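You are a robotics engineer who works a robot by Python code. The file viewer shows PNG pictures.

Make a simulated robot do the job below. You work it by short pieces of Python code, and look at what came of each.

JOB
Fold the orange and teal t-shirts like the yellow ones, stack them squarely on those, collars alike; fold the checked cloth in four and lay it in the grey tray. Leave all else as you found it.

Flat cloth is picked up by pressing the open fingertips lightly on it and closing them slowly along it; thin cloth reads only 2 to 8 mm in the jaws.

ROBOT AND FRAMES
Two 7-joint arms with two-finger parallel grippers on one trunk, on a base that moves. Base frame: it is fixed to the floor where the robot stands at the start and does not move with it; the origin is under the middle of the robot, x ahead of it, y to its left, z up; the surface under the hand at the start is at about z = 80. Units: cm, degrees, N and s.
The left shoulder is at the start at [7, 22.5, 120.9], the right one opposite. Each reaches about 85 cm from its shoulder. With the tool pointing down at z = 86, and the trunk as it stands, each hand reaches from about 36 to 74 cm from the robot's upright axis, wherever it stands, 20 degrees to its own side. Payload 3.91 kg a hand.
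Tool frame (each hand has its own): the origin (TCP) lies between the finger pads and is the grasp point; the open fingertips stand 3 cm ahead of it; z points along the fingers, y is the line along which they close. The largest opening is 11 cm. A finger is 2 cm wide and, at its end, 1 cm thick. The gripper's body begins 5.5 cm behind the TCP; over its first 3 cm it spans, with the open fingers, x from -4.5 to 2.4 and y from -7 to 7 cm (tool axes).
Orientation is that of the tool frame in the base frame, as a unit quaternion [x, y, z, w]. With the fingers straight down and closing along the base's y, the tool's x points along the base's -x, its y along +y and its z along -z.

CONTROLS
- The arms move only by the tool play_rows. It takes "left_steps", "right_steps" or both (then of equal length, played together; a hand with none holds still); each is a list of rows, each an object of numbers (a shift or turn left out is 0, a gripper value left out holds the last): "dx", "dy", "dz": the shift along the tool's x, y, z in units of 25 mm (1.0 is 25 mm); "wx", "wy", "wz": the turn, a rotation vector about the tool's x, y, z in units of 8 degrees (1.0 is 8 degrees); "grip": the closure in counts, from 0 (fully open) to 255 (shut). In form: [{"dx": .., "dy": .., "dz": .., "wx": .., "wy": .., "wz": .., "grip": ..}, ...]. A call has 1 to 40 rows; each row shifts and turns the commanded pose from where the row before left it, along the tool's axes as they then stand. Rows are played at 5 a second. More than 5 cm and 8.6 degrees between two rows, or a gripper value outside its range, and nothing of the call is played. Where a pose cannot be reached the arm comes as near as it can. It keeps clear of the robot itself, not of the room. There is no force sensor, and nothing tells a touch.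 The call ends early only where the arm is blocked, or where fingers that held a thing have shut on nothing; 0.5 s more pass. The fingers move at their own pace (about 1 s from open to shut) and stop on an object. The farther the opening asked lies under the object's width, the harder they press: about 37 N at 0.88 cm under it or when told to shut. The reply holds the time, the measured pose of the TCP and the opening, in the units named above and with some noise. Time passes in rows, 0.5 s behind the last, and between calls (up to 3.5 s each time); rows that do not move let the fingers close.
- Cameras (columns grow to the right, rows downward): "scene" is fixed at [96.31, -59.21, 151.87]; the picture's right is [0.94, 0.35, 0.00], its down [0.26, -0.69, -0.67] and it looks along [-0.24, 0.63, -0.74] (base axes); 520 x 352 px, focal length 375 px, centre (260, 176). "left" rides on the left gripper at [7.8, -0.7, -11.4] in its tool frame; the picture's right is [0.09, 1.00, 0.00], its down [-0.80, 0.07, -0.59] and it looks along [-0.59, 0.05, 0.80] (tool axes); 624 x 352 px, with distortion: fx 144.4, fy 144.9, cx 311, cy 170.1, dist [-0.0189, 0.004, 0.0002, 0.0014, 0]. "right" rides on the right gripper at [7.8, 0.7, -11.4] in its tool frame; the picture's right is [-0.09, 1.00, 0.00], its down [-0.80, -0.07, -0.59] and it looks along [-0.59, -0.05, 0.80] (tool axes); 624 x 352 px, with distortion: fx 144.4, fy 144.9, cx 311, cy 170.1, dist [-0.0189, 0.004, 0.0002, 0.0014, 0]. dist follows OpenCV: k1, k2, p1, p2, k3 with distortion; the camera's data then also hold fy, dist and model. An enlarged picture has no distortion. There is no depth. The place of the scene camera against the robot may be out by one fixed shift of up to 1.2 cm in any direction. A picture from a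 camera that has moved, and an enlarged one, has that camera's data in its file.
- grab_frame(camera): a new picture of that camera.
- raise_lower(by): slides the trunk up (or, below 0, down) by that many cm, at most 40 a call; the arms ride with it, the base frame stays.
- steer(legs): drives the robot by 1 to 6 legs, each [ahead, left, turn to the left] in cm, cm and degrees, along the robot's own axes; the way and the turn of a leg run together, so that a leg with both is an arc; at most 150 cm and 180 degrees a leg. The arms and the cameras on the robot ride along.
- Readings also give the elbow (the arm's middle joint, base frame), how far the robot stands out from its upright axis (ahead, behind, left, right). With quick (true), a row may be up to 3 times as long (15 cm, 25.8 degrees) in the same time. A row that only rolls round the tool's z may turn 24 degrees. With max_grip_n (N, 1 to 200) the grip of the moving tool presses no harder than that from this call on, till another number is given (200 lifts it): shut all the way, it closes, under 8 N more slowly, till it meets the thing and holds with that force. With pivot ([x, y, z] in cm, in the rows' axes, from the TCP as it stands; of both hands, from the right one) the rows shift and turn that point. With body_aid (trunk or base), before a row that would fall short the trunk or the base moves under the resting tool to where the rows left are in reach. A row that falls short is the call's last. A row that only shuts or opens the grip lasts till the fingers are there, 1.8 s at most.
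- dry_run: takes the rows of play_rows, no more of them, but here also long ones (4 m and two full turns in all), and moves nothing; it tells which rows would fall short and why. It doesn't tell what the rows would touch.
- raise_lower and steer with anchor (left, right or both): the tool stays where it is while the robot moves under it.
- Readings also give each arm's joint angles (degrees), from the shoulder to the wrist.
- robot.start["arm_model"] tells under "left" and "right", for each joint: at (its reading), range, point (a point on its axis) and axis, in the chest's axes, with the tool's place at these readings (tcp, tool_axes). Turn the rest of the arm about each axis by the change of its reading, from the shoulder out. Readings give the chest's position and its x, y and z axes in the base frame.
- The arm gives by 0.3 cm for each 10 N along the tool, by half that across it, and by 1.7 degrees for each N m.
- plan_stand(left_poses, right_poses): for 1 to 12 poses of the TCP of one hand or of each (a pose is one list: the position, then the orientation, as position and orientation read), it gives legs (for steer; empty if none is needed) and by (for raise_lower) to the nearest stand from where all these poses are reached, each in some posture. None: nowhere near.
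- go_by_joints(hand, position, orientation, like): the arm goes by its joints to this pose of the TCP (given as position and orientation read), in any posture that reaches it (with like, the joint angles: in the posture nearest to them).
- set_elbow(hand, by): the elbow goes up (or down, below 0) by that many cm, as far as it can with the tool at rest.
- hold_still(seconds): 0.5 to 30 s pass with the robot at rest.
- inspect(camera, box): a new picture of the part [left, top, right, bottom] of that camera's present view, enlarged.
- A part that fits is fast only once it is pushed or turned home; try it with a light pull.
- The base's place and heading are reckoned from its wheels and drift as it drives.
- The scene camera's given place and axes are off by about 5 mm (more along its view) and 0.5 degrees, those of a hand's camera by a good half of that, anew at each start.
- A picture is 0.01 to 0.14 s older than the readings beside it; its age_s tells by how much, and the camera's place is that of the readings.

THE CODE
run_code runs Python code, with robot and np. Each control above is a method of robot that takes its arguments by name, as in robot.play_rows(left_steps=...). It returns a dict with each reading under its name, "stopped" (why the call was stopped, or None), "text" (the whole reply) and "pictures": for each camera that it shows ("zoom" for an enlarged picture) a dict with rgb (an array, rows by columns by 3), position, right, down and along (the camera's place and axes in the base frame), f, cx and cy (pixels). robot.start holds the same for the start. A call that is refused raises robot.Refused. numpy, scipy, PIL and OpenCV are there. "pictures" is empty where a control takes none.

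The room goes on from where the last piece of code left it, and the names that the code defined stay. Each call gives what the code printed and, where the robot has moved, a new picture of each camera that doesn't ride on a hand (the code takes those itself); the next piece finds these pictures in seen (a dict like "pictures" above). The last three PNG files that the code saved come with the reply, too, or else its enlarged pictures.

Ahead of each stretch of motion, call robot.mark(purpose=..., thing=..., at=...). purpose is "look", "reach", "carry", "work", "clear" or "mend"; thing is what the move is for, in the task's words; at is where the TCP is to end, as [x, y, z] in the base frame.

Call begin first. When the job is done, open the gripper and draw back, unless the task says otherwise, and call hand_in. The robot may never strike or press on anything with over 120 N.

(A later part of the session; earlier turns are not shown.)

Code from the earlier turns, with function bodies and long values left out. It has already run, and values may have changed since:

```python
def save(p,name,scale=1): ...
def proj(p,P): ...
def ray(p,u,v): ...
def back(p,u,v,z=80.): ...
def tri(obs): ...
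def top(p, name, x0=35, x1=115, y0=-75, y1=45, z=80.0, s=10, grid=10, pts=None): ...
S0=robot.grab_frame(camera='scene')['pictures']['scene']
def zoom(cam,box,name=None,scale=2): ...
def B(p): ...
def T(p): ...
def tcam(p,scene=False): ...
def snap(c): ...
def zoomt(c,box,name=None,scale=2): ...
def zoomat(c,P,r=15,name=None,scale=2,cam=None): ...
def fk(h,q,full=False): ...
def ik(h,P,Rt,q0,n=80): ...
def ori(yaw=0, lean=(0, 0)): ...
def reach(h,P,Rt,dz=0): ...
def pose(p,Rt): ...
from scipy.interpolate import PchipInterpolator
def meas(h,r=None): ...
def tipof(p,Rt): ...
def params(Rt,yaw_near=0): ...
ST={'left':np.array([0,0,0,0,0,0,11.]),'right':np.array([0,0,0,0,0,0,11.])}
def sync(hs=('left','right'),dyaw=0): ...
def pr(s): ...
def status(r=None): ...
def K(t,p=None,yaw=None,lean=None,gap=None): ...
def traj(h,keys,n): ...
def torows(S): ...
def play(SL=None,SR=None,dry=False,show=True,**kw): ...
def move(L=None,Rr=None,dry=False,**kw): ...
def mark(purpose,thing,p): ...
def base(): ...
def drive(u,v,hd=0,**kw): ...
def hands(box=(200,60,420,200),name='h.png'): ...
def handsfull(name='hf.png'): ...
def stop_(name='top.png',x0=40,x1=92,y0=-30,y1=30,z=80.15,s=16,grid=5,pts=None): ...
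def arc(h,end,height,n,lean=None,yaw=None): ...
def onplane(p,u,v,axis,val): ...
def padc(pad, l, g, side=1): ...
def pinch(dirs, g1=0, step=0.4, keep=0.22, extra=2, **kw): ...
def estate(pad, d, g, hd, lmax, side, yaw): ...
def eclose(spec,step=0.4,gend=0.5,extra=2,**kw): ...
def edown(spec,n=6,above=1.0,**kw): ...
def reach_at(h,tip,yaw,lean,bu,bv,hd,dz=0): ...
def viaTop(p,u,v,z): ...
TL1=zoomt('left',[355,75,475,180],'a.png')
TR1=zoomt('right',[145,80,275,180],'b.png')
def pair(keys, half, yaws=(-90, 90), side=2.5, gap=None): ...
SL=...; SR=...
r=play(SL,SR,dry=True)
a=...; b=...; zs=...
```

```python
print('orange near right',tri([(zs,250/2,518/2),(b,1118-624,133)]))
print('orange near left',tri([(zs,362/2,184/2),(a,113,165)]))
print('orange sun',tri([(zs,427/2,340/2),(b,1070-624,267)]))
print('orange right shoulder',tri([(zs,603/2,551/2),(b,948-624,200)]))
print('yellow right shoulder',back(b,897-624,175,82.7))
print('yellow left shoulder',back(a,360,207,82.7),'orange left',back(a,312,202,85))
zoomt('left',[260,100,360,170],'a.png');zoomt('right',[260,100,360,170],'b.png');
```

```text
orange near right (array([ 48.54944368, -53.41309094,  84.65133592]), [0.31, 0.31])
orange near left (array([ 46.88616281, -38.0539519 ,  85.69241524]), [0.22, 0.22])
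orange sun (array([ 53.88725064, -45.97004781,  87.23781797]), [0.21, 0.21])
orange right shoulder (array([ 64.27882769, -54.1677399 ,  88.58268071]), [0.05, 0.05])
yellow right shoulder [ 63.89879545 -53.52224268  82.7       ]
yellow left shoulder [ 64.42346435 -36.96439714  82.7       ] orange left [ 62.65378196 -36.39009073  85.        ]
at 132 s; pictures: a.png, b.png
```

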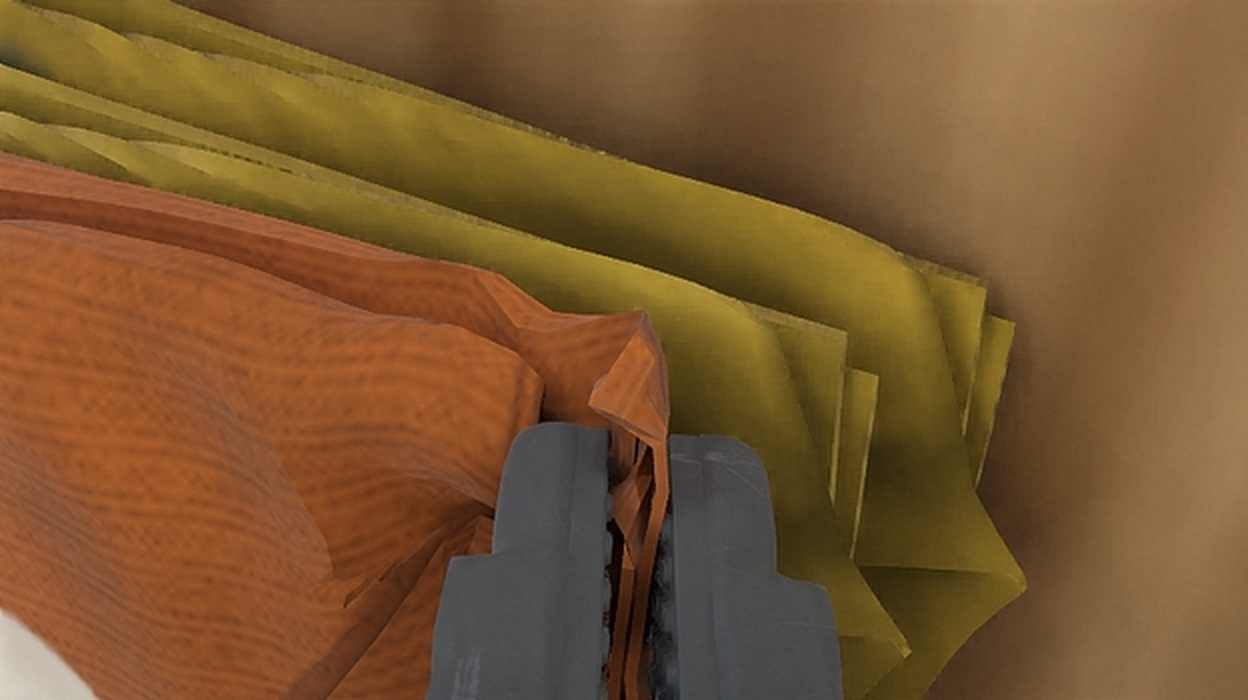

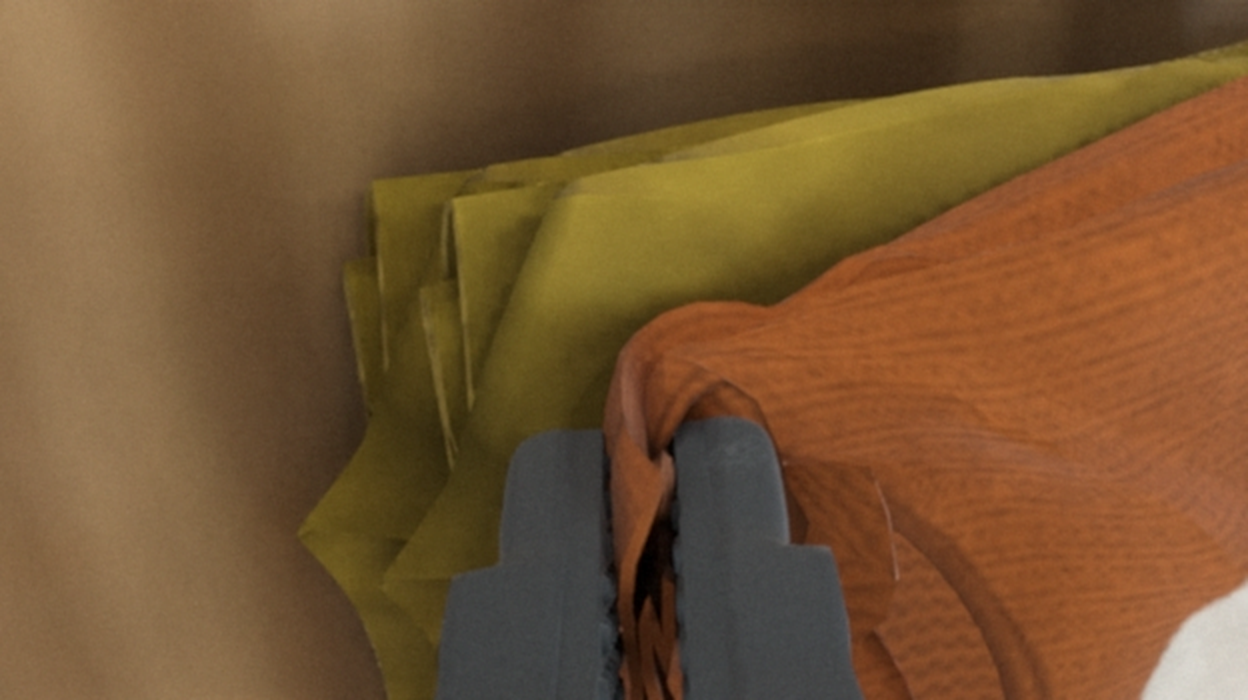

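```python
sync()
Lk=[K(2,[62.9,-39.1,84.8],gap=0),K(5,[63.6,-39.1,84.9],gap=1.9,lean=(28,2.5)),K(9,[66.5,-39.1,86.3],lean=(20,2.5)),K(14,[69,-37,91],lean=(0,2.5),gap=1.9)]
Rk=[K(2,[62.9,-51.1,84.8],gap=0,lean=(28,-2.5)),K(5,[63.6,-51.1,84.9],gap=1.9,lean=(26,-2.5)),K(9,[66.5,-51.1,86.3],lean=(16,-2.5)),K(14,[69,-53,91],lean=(0,-2.5),gap=1.9)]
r=move(Lk,Rk,dry=True)
if 'every row' in r['text']:
    mark('clear','orange t-shirt',[69,-53,94])
    move(Lk,Rk)
    a,b=hands((120,40,500,240)); zs=zoomt('scene',[70,190,250,345],'b.png');
```

```text
left rows 14 max step 1.5 max turn 4.0
right rows 14 max step 1.48 max turn 3.2
every row is in reach
t 136.3 stopped None base [27.19, -12.8, -10.7] chest z 120.85
  left tip [ 68.78 -37.06  90.94] ang [-90.2  -0.1   2.6] gap 1.91 | cmd [ 69.  -37.   91.  -90.1   0.    2.5   1.9] q [112.0, 7.1, -119.2, 90.3, -60.8, 20.7, 105.5]
  right tip [ 68.67 -53.15  90.8 ] ang [90.1  0.2 -2.6] gap 1.91 | cmd [ 69.   -53.    91.    89.81   0.    -2.5    1.9 ] q [112.6, 25.9, -126.6, 85.9, -63.5, 23.9, 36.8]
at 136 s; pictures: scene, h.png, b.png
```

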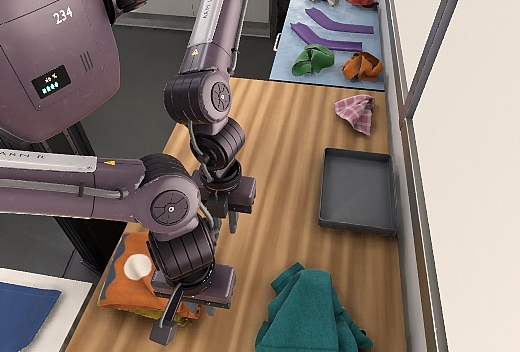

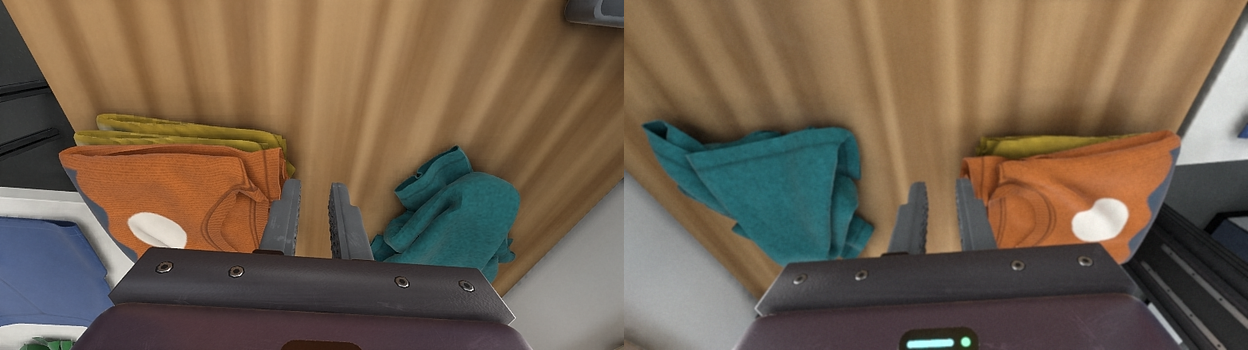

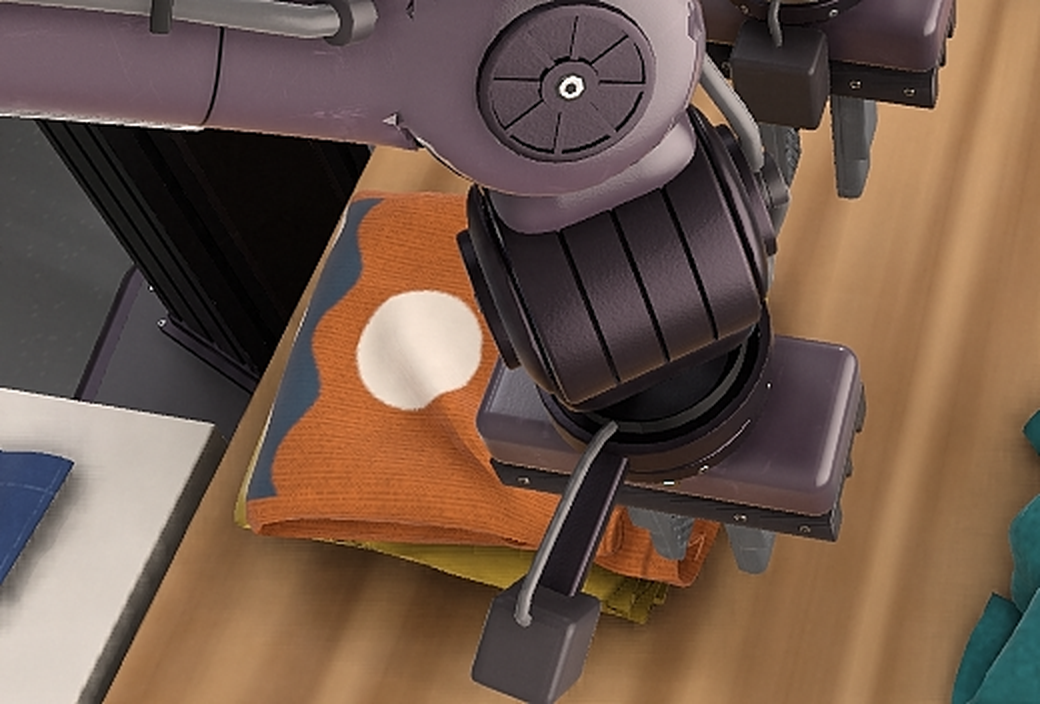

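```python
OL=zoomt('left',[190,100,320,200],'a.png');OR=zoomt('right',[310,100,440,200],'b.png');TR2=zoomt('right',[120,90,290,200],'c.png');TL2=zoomt('left',[335,105,450,215])
```

```text
at 136 s; pictures: a.png, b.png, c.png
```

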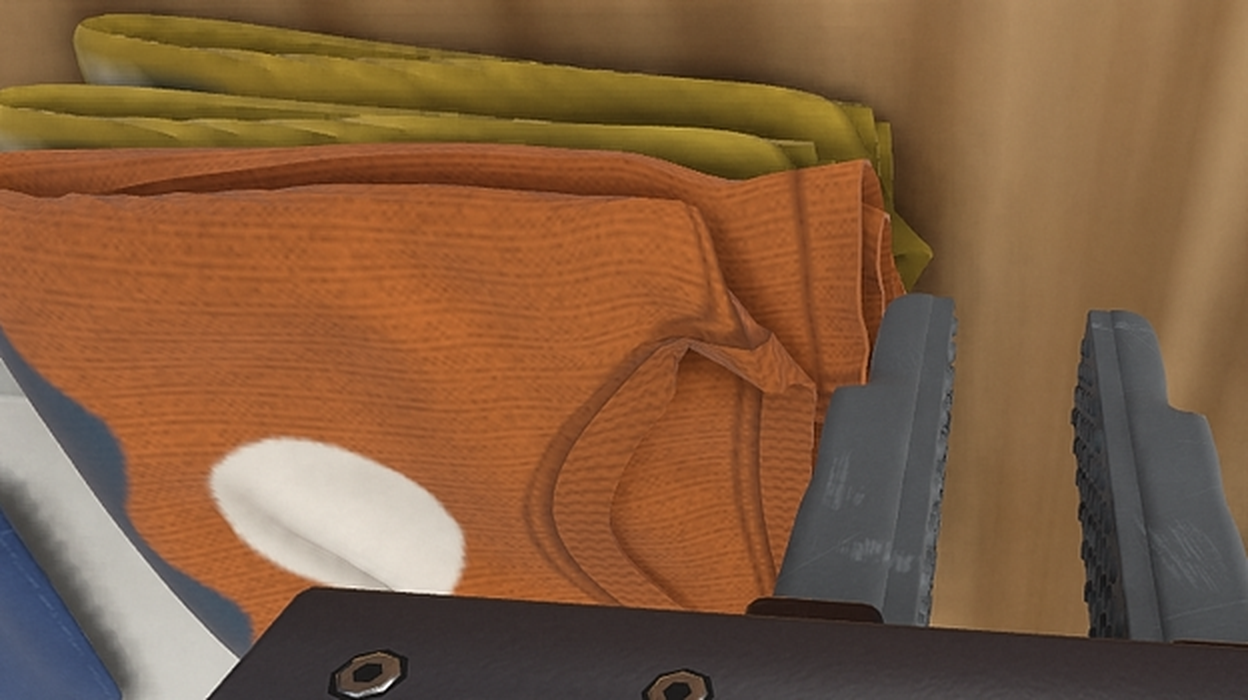

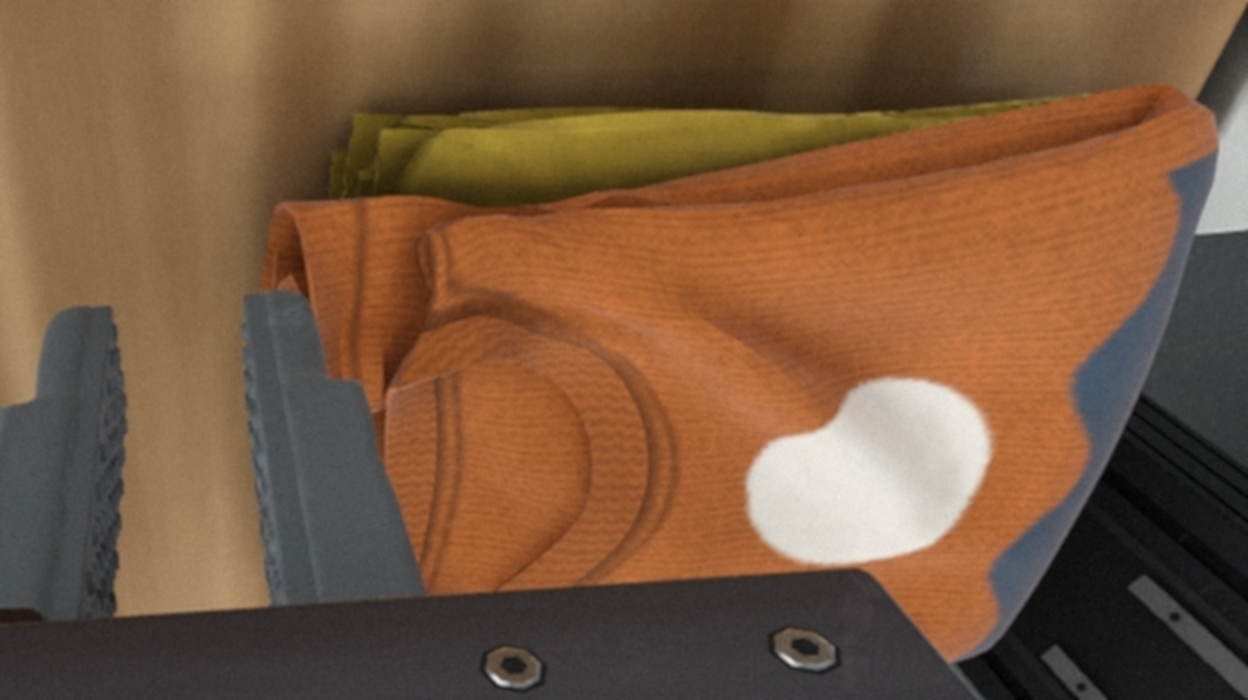

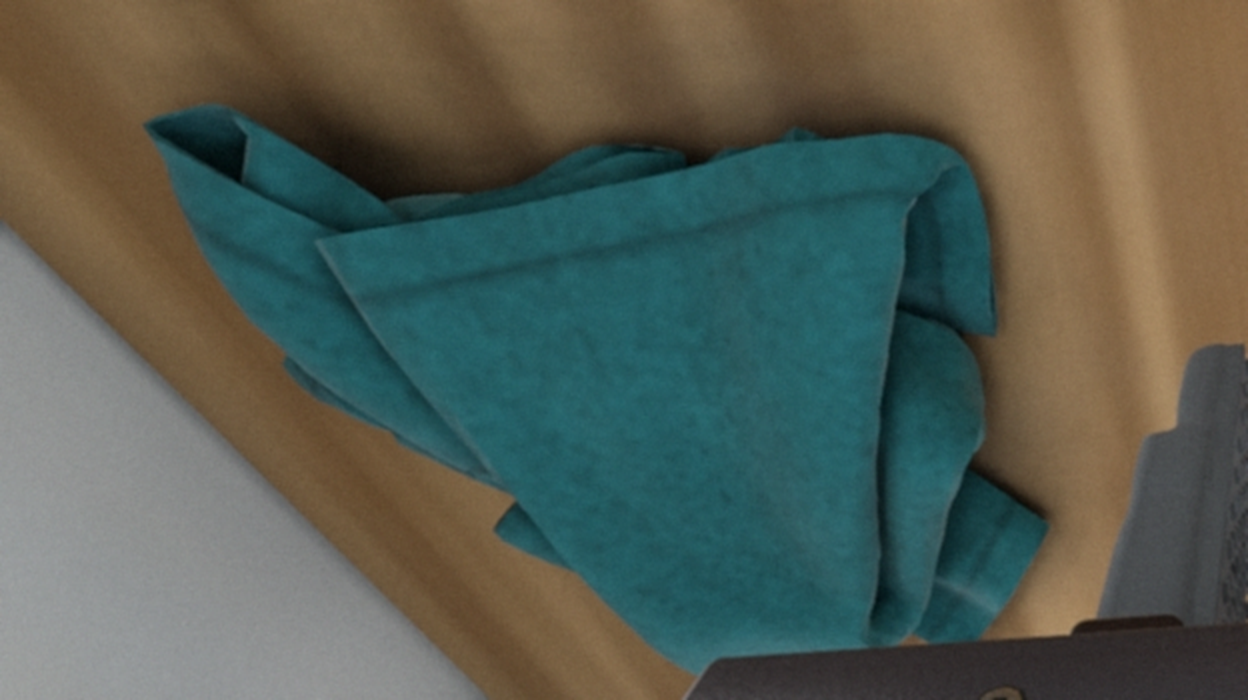

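```python
print('A',tri([(TR1,357/2,322/2),(TR2,318/2,240/2),(TL1,728/2,560/2)]))
print('A rr',tri([(TR1,357/2,322/2),(TR2,318/2,240/2)]))
print('B',tri([(TR1,831/2,258/2),(TR2,996/2,335/2),(TL1,342/2,466/2)]))
print('C',tri([(TR1,257/2,293/2),(TR2,145/2,125/2),(TL1,789/2,555/2)]))
print('C rr',tri([(TR1,257/2,293/2),(TR2,145/2,125/2)]))
print('curl',tri([(TR1,722/2,108/2),(TR2,950/2,166/2),(TL1,378/2,588/2)]))
print('cuff1',tri([(TR1,961/2,423/2),(TR2,1048/2,521/2),(TL1,343/2,308/2)]))
print('cuff1b',tri([(TR1,962/2,580/2),(TL1,490/2,95/2)]))
save(TL2,'a.png',2); zoomt('scene',[300,290,390,352],'b.png'); zoomt('right',[135,100,215,165],'c.png');
```

```text
A (array([ 91.59196517, -55.20417088,  84.66098702]), [0.18, 0.24, 0.4])
A rr (array([ 91.72002348, -55.13003289,  84.28358218]), [0.04, 0.04])
B (array([ 78.37435931, -49.2631545 ,  80.41784235]), [0.1, 0.2, 0.19])
C (array([ 95.57687107, -57.5914439 ,  82.77013726]), [0.12, 0.21, 0.31])
C rr (array([ 95.76403672, -57.5513903 ,  82.41824412]), [0.05, 0.05])
curl (array([ 78.07118192, -54.63713295,  81.69785252]), [0.79, 0.65, 1.4])
cuff1 (array([ 78.56988567, -42.10213179,  80.61885725]), [0.16, 0.14, 0.22])
cuff1b (array([ 83.3984237 , -36.10448653,  81.07664783]), [0.09, 0.09])
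at 136 s; pictures: a.png, b.png, c.png
```

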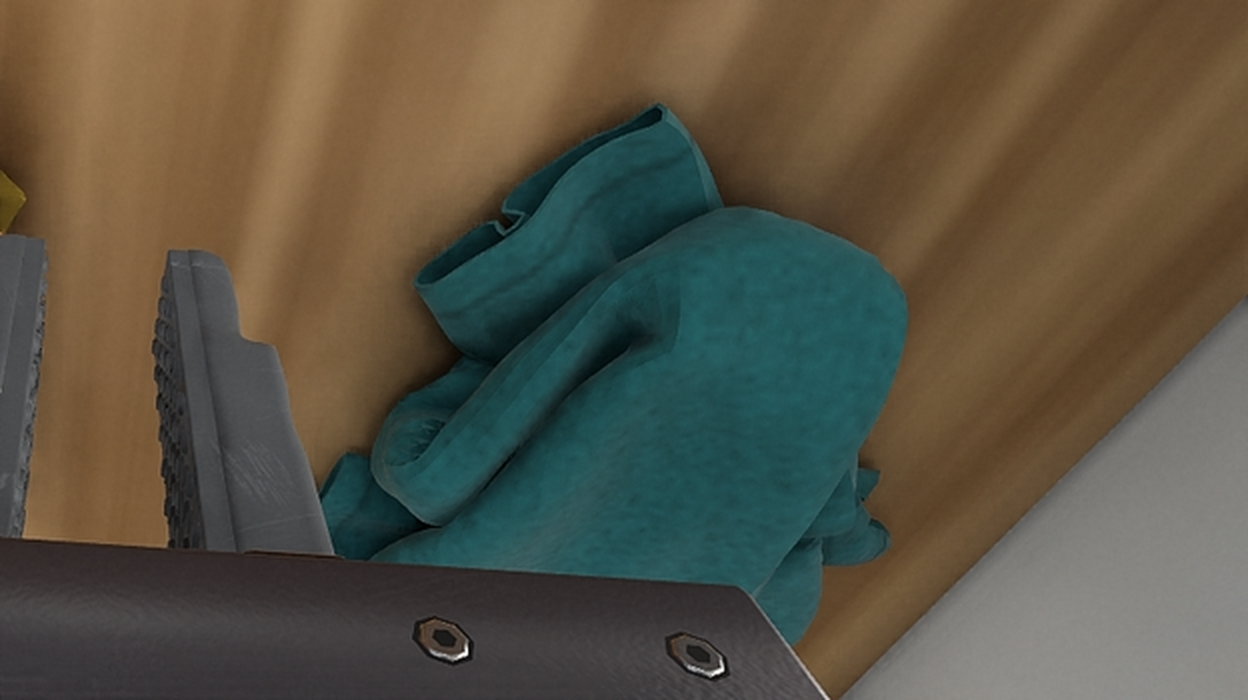

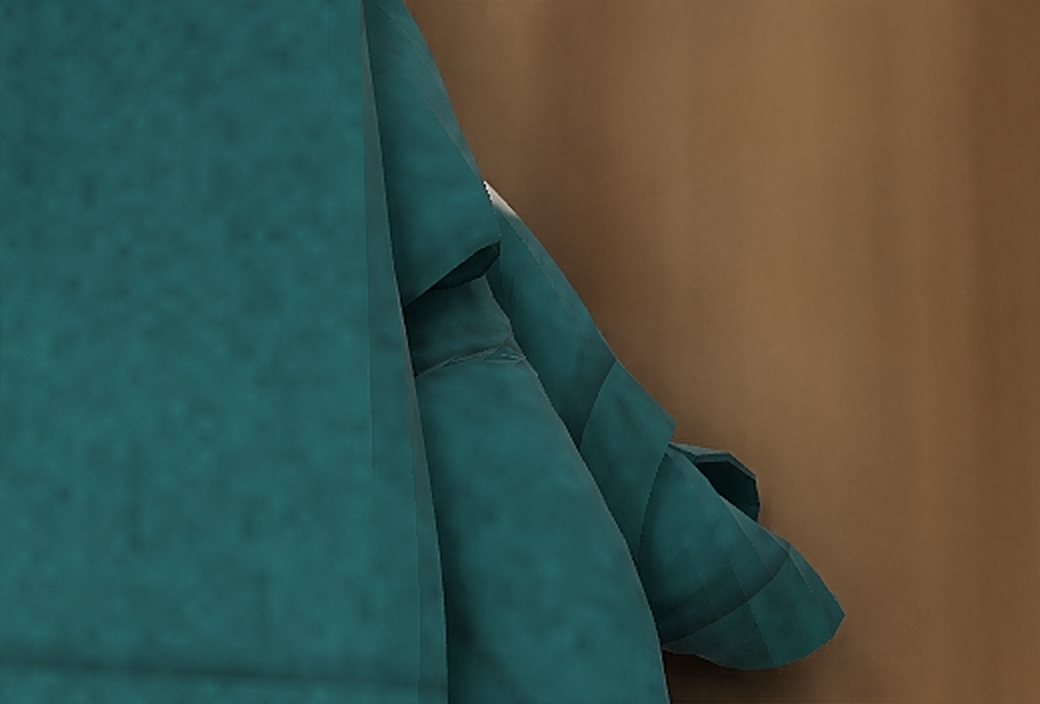

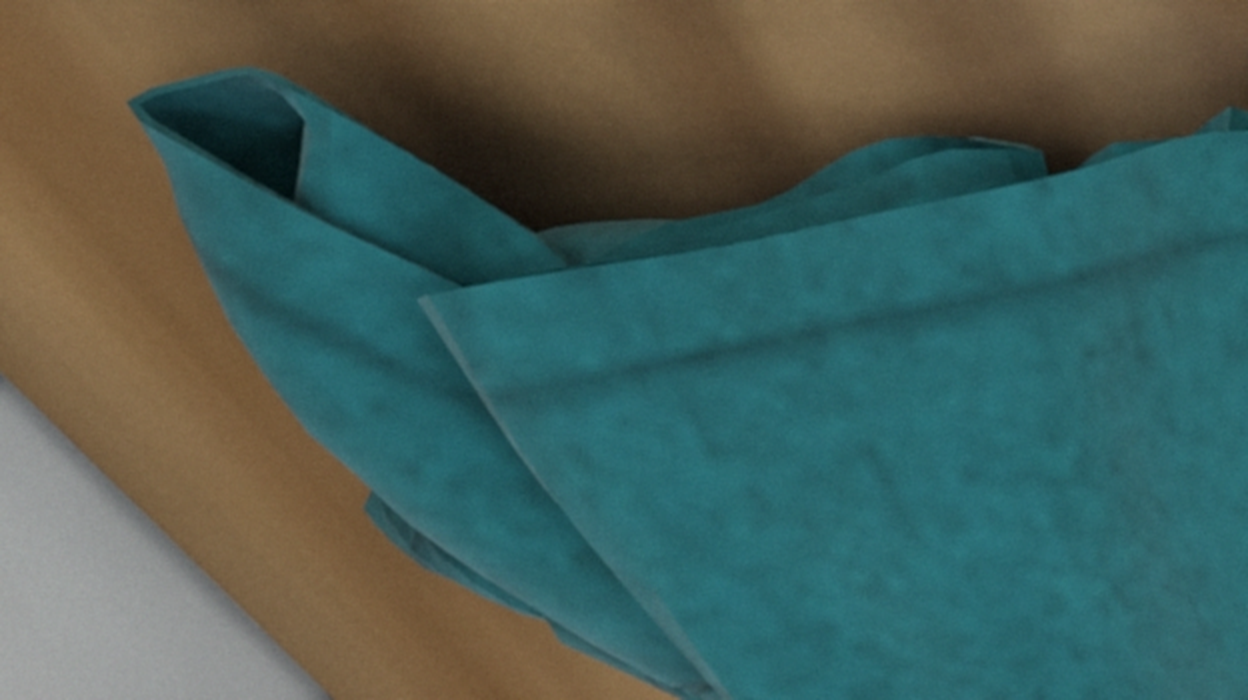

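```python
a=snap('left');b=snap('right');save(a,'a.png',2);save(b,'b.png',2)
for st in[(28,-20,-35),(28,-20,-45),(30,-20,-45),(30,-20,-55)]:
    print(st)
    for ln in[(0,0),(-15,0),(-15,-15),(0,15)]:
        print(' A',ln,reach_at('left',[90.3,-53.3,84],-180,ln,*st))
    print(' B',reach_at('right',[79,-50.5,80.2],90,(-5,0),*st))
```

```text
(28, -20, -35)
 A (0, 0) (array([  89.,  -10., -145.,   23.,  -53.,   47.,   -2.]), np.float64(2.74))
 A (-15, 0) (array([  85.,  -16., -145.,   15.,  -60.,   34.,   -6.]), np.float64(0.32))
 A (-15, -15) (array([  89.,  -17., -145.,   25.,  -65.,   29.,   -5.]), np.float64(4.47))
 A (0, 15) (array([  89.,   -0., -128.,   28.,  -51.,   36.,  -10.]), np.float64(0.02))
 B (array([  83.,  -11., -111.,   36.,  -68.,   10.,   16.]), np.float64(0.03))
(28, -20, -45)
 A (0, 0) (array([  87.,   -1., -145.,   19.,  -61.,   49.,  -10.]), np.float64(0.16))
 A (-15, 0) (array([  94.,    8., -130.,   46.,  -62.,   15.,   -2.]), np.float64(0.01))
 A (-15, -15) (array([  82.,  -12., -145.,    9.,  -76.,   32.,  -16.]), np.float64(2.01))
 A (0, 15) (array([  94.,   23., -123.,   53.,  -50.,   24.,   -6.]), np.float64(0.01))
 B (array([  81.,  -21., -109.,   31.,  -65.,    8.,   11.]), np.float64(2.27))
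(30, -20, -45)
 A (0, 0) (array([  91.,    3., -135.,   29.,  -65.,   39.,  -10.]), np.float64(0.02))
 A (-15, 0) (array([  96.,   10., -128.,   52.,  -63.,   12.,    2.]), np.float64(0.0))
 A (-15, -15) (array([  85.,  -11., -145.,   16.,  -76.,   31.,  -11.]), np.float64(1.29))
 A (0, 15) (array([  95.,   25., -122.,   59.,  -50.,   20.,   -3.]), np.float64(0.02))
 B (array([  81.,  -21., -108.,   31.,  -68.,    7.,   10.]), np.float64(1.04))
(30, -20, -55)
 A (0, 0) (array([  97.,   26., -129.,   54.,  -64.,   26.,   -4.]), np.float64(0.01))
 A (-15, 0) (array([ 100.,   28., -129.,   68.,  -62.,    6.,    7.]), np.float64(0.01))
 A (-15, -15) (array([  93.,    8., -137.,   40.,  -76.,   22.,   -3.]), np.float64(0.01))
 A (0, 15) (array([  99.,   43., -125.,   73.,  -49.,   15.,   -0.]), np.float64(0.01))
 B (array([ 62., -21., -63.,  35., -67., -41., -19.]), np.float64(4.41))
at 136 s; pictures: a.png, b.png
```

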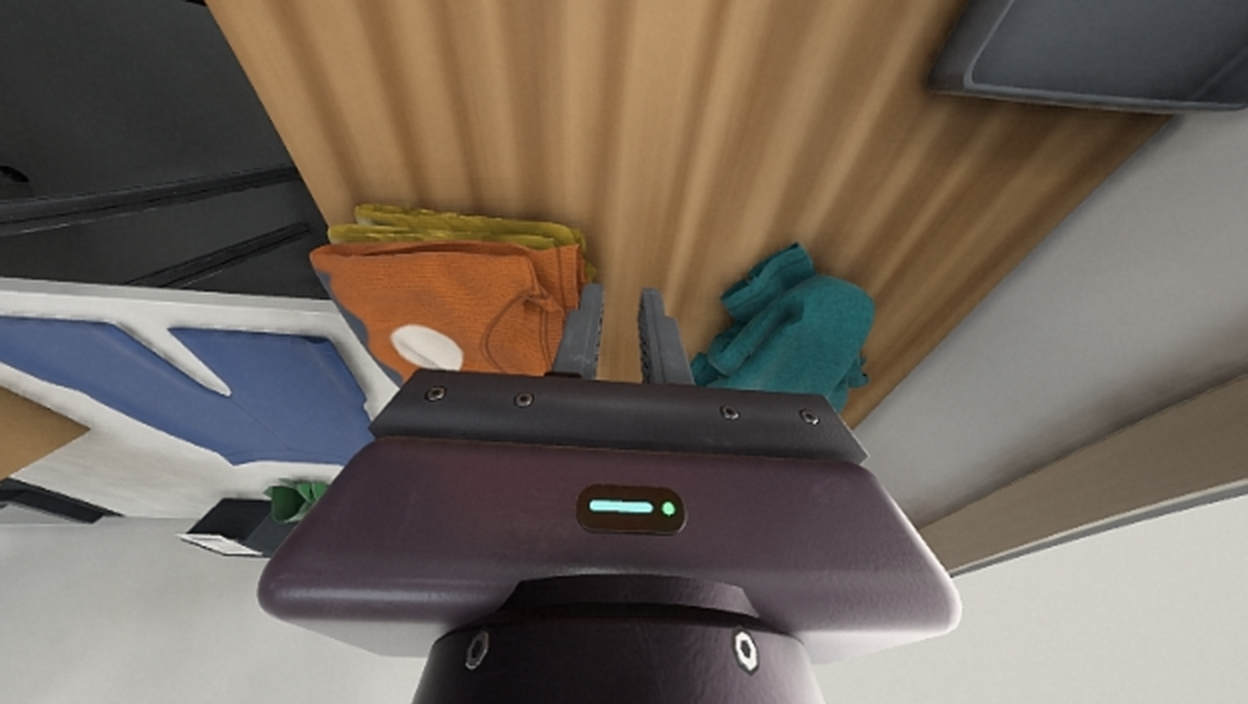

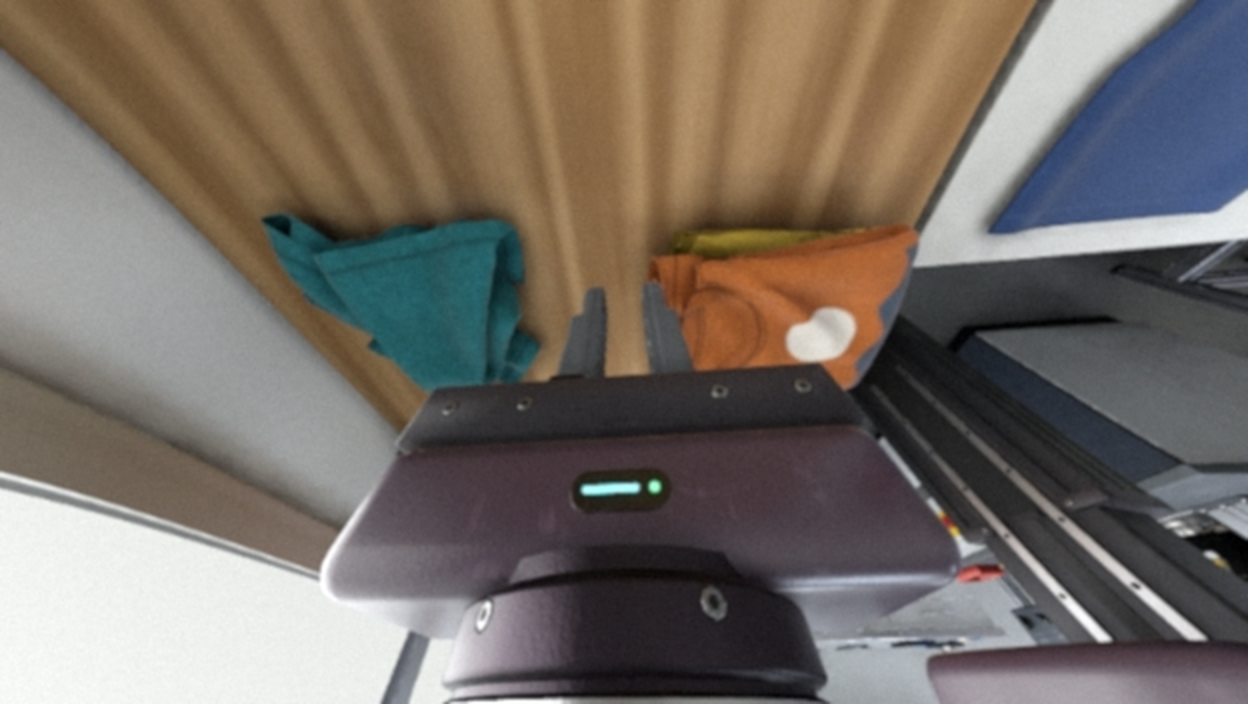

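```python
for z in(5,10,15):
    print(z,[np.round(back(S0,u/2,v/2,z)[:2],1) for u,v in[(192,398),(135,460),(88,440),(55,465),(70,530),(130,556),(280,352),(212,362),(93,499)]])
for st in[(33,-20,-35),(34,-19,-38),(35,-19,-35)]:
    print(st)
    for ln in[(0,0),(-15,0),(0,-15),(-15,-15),(0,15)]:
        print(' A',ln,reach_at('left',[90.3,-53.3,84],-180,ln,*st))
    print(' B',reach_at('right',[79,-50.5,80.2],90,(-5,0),*st))
```

```text
5 [array([-22.2,  21.7]), array([-23. ,   1.5]), array([-37.4,   2.2]), array([-39.5,  -6.2]), array([-24. , -18.3]), array([ -7.6, -18.6]), array([-10.3,  42.9]), array([-24.9,  33.5]), array([-24.8, -10.3])]
10 [array([-18.2,  18.9]), array([-19. ,  -0.5]), array([-32.9,   0.1]), array([-34.9,  -8. ]), array([-19.9, -19.7]), array([ -4., -20.]), array([-6.6, 39.4]), array([-20.8,  30.4]), array([-20.7, -12. ])]
15 [array([-14.2,  16.2]), array([-14.9,  -2.6]), array([-28.3,  -2. ]), array([-30.3,  -9.8]), array([-15.8, -21.1]), array([ -0.5, -21.4]), array([-3. , 35.9]), array([-16.7,  27.2]), array([-16.5, -13.6])]
(33, -20, -35)
 A (0, 0) (array([  88.,  -15., -145.,   20.,  -60.,   48.,   -5.]), np.float64(0.63))
 A (-15, 0) (array([  92.,   -9., -130.,   38.,  -64.,   17.,   -1.]), np.float64(0.01))
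 A (0, -15) (array([  87.,  -19., -145.,   18.,  -71.,   45.,  -10.]), np.float64(4.96))
 A (-15, -15) (array([  88.,  -21., -145.,   23.,  -70.,   30.,   -4.]), np.float64(2.9))
 A (0, 15) (array([  93.,    8., -121.,   50.,  -51.,   23.,   -3.]), np.float64(0.0))
 B (array([  85.,    3., -107.,   61.,  -68.,    2.,   25.]), np.float64(0.01))
(34, -19, -38)
 A (0, 0) (array([  88.,  -13., -145.,   20.,  -62.,   49.,   -5.]), np.float64(0.03))
 A (-15, 0) (array([  94.,   -5., -128.,   44.,  -65.,   15.,    2.]), np.float64(0.01))
 A (0, -15) (array([  90.,  -15., -145.,   25.,  -69.,   45.,   -5.]), np.float64(4.35))
 A (-15, -15) (array([  86.,  -21., -145.,   19.,  -74.,   31.,   -6.]), np.float64(2.34))
 A (0, 15) (array([  94.,   12., -120.,   56.,  -51.,   20.,   -0.]), np.float64(0.01))
 B (array([  85.,    0., -107.,   60.,  -68.,    3.,   23.]), np.float64(0.01))
(35, -19, -35)
 A (0, 0) (array([  88.,  -17., -145.,   21.,  -60.,   48.,   -3.]), np.float64(0.37))
 A (-15, 0) (array([  93.,  -11., -129.,   40.,  -65.,   16.,    1.]), np.float64(0.01))
 A (0, -15) (array([  86.,  -21., -145.,   17.,  -71.,   44.,   -9.]), np.float64(4.6))
 A (-15, -15) (array([  91.,  -21., -145.,   29.,  -68.,   31.,    1.]), np.float64(3.05))
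 A (0, 15) (array([  93.,    7., -120.,   53.,  -51.,   21.,   -0.]), np.float64(0.03))
 B (array([  86.,    8., -107.,   68.,  -68.,    0.,   26.]), np.float64(0.01))
at 136 s; pictures: none, as the robot has not moved
```

```python
for st in[(36,-19,-15),(38,-19,-20),(40,-19,-15),(40,-19,-22)]:
    print(st)
    for ln in[(0,-55),(0,-45),(-10,-55)]:
        print(' A',ln,reach_at('right',[88.5,-53,84],180,ln,*st),reach_at('right',[88.5,-58,86],180,ln,*st))
    print(' B',reach_at('left',[79,-50.5,80.2],-90,(-4,0),*st))
# hem edge by two views
def epi(p1,u,v,p2,curve):
    best=None
    for (a0,b0),(a1,b1) in zip(curve[:-1],curve[1:]):
        for t in np.linspace(0,1,20):
            P,e=tri([(p1,u,v),(p2,a0+t*(a1-a0),b0+t*(b1-b0))])
            if best is None or e[0]<best[1][0]: best=(np.round(P,2),e)
    return best
c2=np.array([(318,240),(400,222),(500,202),(600,183),(700,164),(760,145),(820,137),(900,134),(950,146)])/2
for q in[(390,298),(440,272),(480,240),(540,190),(580,140)]:
    print(q,epi(TR1,q[0]/2,q[1]/2,TR2,c2))
```

```text
(36, -19, -15)
 A (0, -55) (array([  79.,   21., -128.,   25.,  -41.,   86.,  -71.]), np.float64(0.03)) (array([  75.,   19., -134.,   10.,  -27.,   99.,  -61.]), np.float64(0.02))
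 A (0, -45) (array([  85.,   24., -125.,   37.,  -51.,   70.,  -76.]), np.float64(0.01)) (array([  85.,   21., -136.,   25.,  -48.,   84.,  -76.]), np.float64(0.01))
 A (-10, -55) (array([  79.,   35., -114.,   45.,  -38.,   68.,  -72.]), np.float64(0.01)) (array([  81.,   32., -121.,   34.,  -40.,   79.,  -75.]), np.float64(0.01))
 B (array([ 68., -21., -77.,  39., -77., -32.,  67.]), np.float64(2.74))
(38, -19, -20)
 A (0, -55) (array([  79.,   16., -129.,   25.,  -41.,   86.,  -71.]), np.float64(0.03)) (array([  75.,   14., -135.,   10.,  -27.,   99.,  -60.]), np.float64(0.03))
 A (0, -45) (array([  85.,   19., -125.,   36.,  -51.,   70.,  -76.]), np.float64(0.01)) (array([  85.,   16., -137.,   24.,  -47.,   85.,  -76.]), np.float64(0.01))
 A (-10, -55) (array([  80.,   30., -114.,   45.,  -39.,   68.,  -73.]), np.float64(0.01)) (array([  81.,   27., -122.,   33.,  -41.,   79.,  -76.]), np.float64(0.01))
 B (array([ 70., -21., -80.,  37., -82., -28.,  74.]), np.float64(0.78))
(40, -19, -15)
 A (0, -55) (array([  83.,   33., -121.,   45.,  -48.,   74.,  -76.]), np.float64(0.01)) (array([  84.,   30., -131.,   34.,  -48.,   87.,  -80.]), np.float64(0.02))
 A (0, -45) (array([  87.,   36., -119.,   54.,  -53.,   59.,  -76.]), np.float64(0.01)) (array([  89.,   33., -127.,   44.,  -57.,   71.,  -83.]), np.float64(0.01))
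 A (-10, -55) (array([  80.,   45., -112.,   60.,  -38.,   61.,  -72.]), np.float64(0.01)) (array([  84.,   43., -117.,   50.,  -43.,   70.,  -78.]), np.float64(0.02))
 B (array([ 69., -21., -83.,  46., -79., -28.,  77.]), np.float64(2.42))
(40, -19, -22)
 A (0, -55) (array([  81.,   17., -127.,   31.,  -45.,   82.,  -74.]), np.float64(0.01)) (array([  79.,   15., -136.,   18.,  -37.,   96.,  -70.]), np.float64(0.02))
 A (0, -45) (array([  86.,   21., -123.,   41.,  -53.,   67.,  -77.]), np.float64(0.01)) (array([  87.,   17., -134.,   30.,  -52.,   80.,  -80.]), np.float64(0.01))
 A (-10, -55) (array([  80.,   31., -114.,   49.,  -40.,   65.,  -74.]), np.float64(0.02)) (array([  83.,   28., -120.,   38.,  -43.,   76.,  -78.]), np.float64(0.03))
 B (array([ 78., -21., -98.,  43., -79.,  -9.,  87.]), np.float64(0.03))
(390, 298) (array([ 90.47, -55.18,  83.84]), [0.02, 0.02])
(440, 272) (array([ 89.2 , -55.07,  82.69]), [0.02, 0.02])
(480, 240) (array([ 87.31, -55.16,  82.34]), [0.01, 0.01])
(540, 190) (array([ 84.43, -55.33,  81.93]), [0.02, 0.02])
(580, 140) (array([ 81.79, -55.72,  82.05]), [0.01, 0.01])
at 136 s; pictures: none, as the robot has not moved
```

```python
mark('reach','teal t-shirt',[88,-62,88])
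drive(40,-19,-24)
Rk=[K(7,[86.5,-60,90]),K(16,[88.5,-59.5,86],yaw=180,lean=(-6,-52),gap=3.5)]
Lk=[K(16,[77.5,-45.5,86.5],yaw=-90,lean=(-6,5),gap=2.6)]
r=move(Lk,Rk,dry=True)
if 'every row' in r['text']:
    move(Lk,Rk)
    TL3=zoomt('left',[220,60,420,190],'a.png');TR3=zoomt('right',[220,60,420,190],'b.png'); zoomt('scene',[70,190,250,345],'c.png')
```

```text
t 138.4 stopped None base [42.84, -11.12, -13.1] chest z 120.85
  left tip [ 83.8  -39.93  90.82] ang [-92.2   0.2   2.5] gap 1.91 | cmd [ 83.8  -39.93  90.82 -92.19   0.21   2.51   1.9 ] q [111.9, 7.0, -119.3, 90.2, -60.8, 20.7, 105.5]
  right tip [ 83.15 -55.95  90.72] ang [88.1  0.1 -2.7] gap 1.91 | cmd [ 83.15 -55.95  90.72  88.13   0.1   -2.7    1.9 ] q [112.5, 25.9, -126.5, 85.9, -63.4, 23.9, 36.8]
(array([ 39.86423287, -19.22922093]), -24.299999999999997)
left rows 16 max step 0.89 max turn 0.44
right rows 16 max step 1.2 max turn 6.54
every row is in reach
t 143.0 stopped None base [42.86, -11.11, -13.1] chest z 120.87
  left tip [ 77.5  -45.54  86.54] ang [-90.   -6.2   5.2] gap 2.54 | cmd [ 77.5 -45.5  86.5 -90.   -6.    5.    2.6] q [106.4, -5.1, -117.6, 89.2, -59.4, 8.5, 119.1]
  right tip [ 88.48 -59.49  86.07] ang [180.1  -6.  -52. ] gap 3.55 | cmd [ 88.5 -59.5  86.  180.   -6.  -52.    3.5] q [86.1, 24.5, -131.9, 38.3, -21.1, 80.3, -57.3]
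at 143 s; pictures: scene, a.png, b.png, c.png
```

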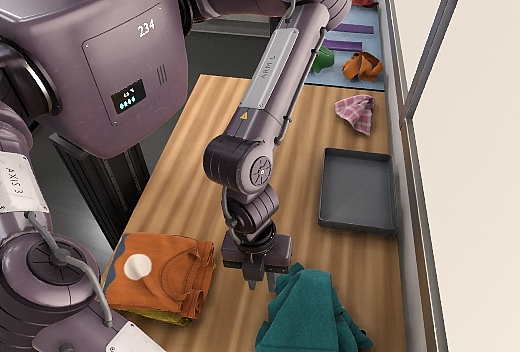

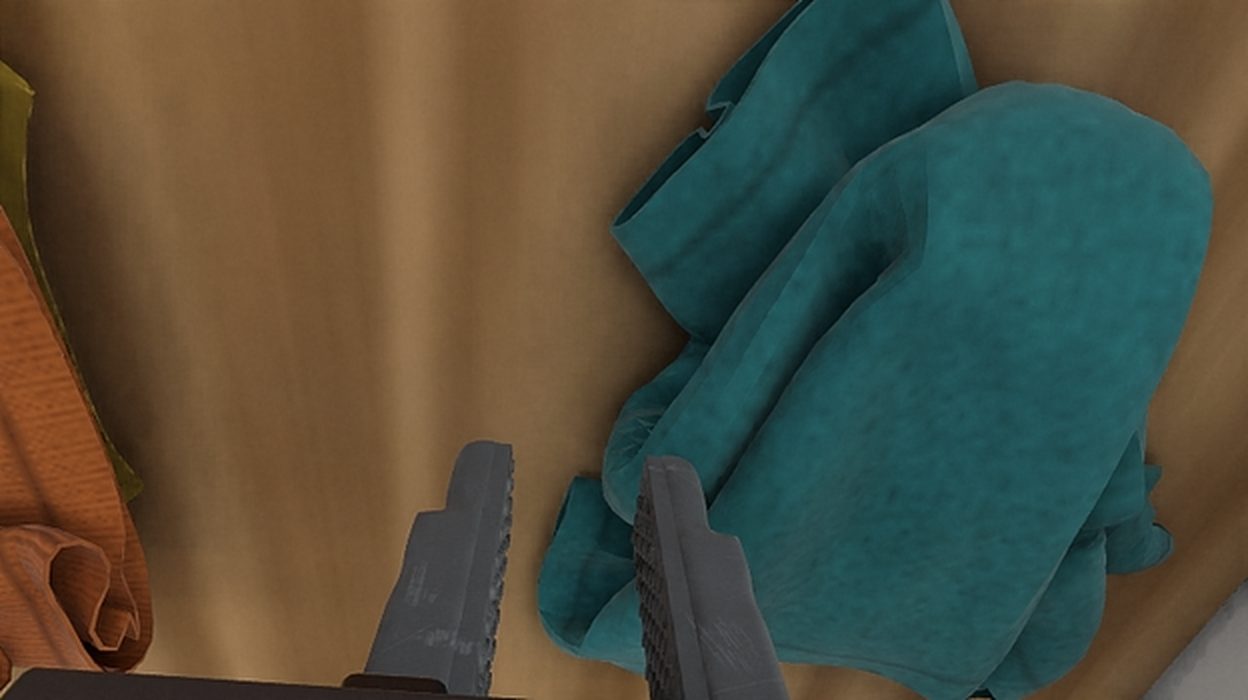

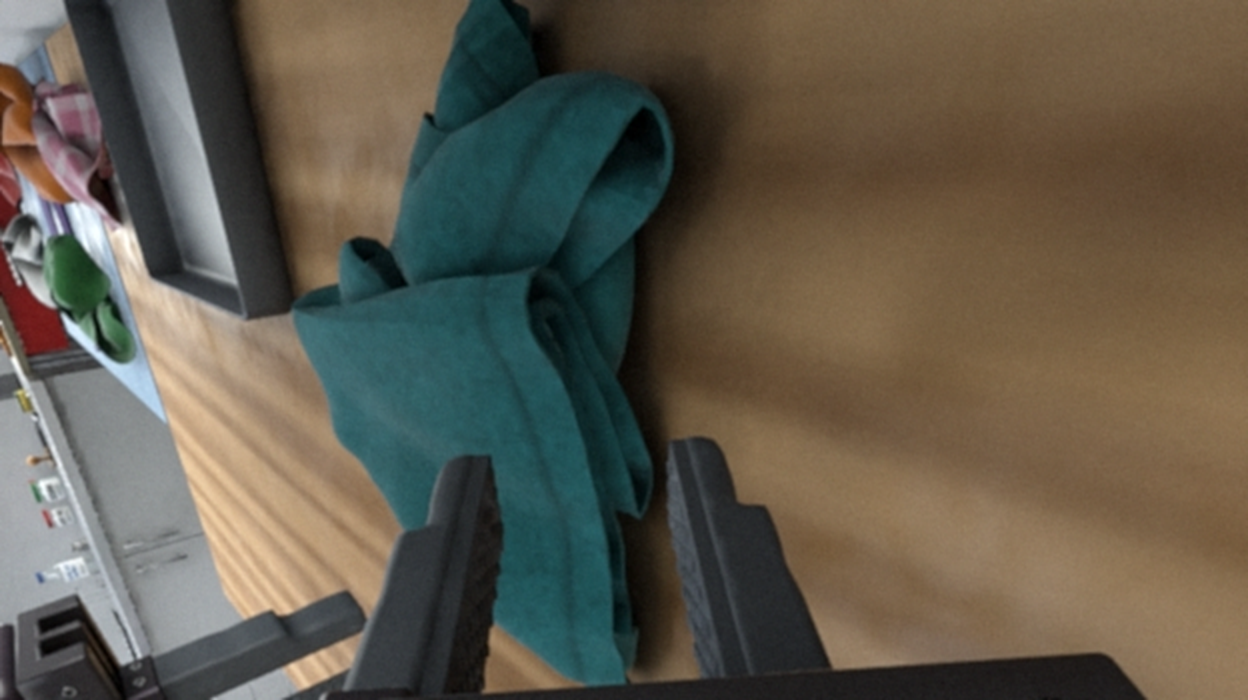

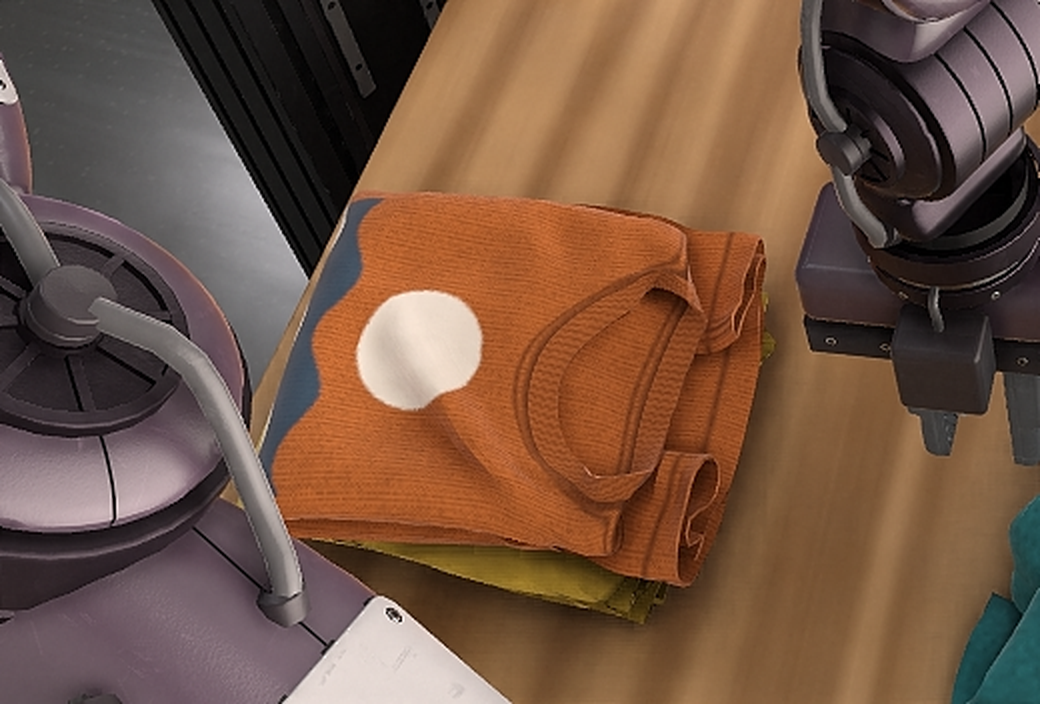

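```python
TR4=zoomt('right',[285,100,355,180],'a.png'); TL4=zoomt('left',[285,120,355,185],'b.png')
print('A',tri([(TR3,535/2,270/2),(TR2,318/2,240/2)]))
print('D',tri([(TR3,640/2,517/2),(TR2,686/2,152/2)]),tri([(TR3,622/2,512/2),(TR2,686/2,152/2)]))
print('B',tri([(TL3,572/2,477/2),(TR2,996/2,335/2)]),back(TL3,572/2,477/2,80.4))
```

```text
A (array([ 92.12485384, -55.01587357,  83.8616047 ]), [0.02, 0.02])
D (array([ 84.57884824, -55.32368805,  80.64774533]), [0.07, 0.07]) (array([ 84.62178909, -55.15808645,  80.9243467 ]), [0.35, 0.35])
B (array([ 78.31715023, -49.29306617,  80.26624477]), [0.09, 0.09]) [ 78.38095913 -49.23959746  80.4       ]
at 143 s; pictures: a.png, b.png
```

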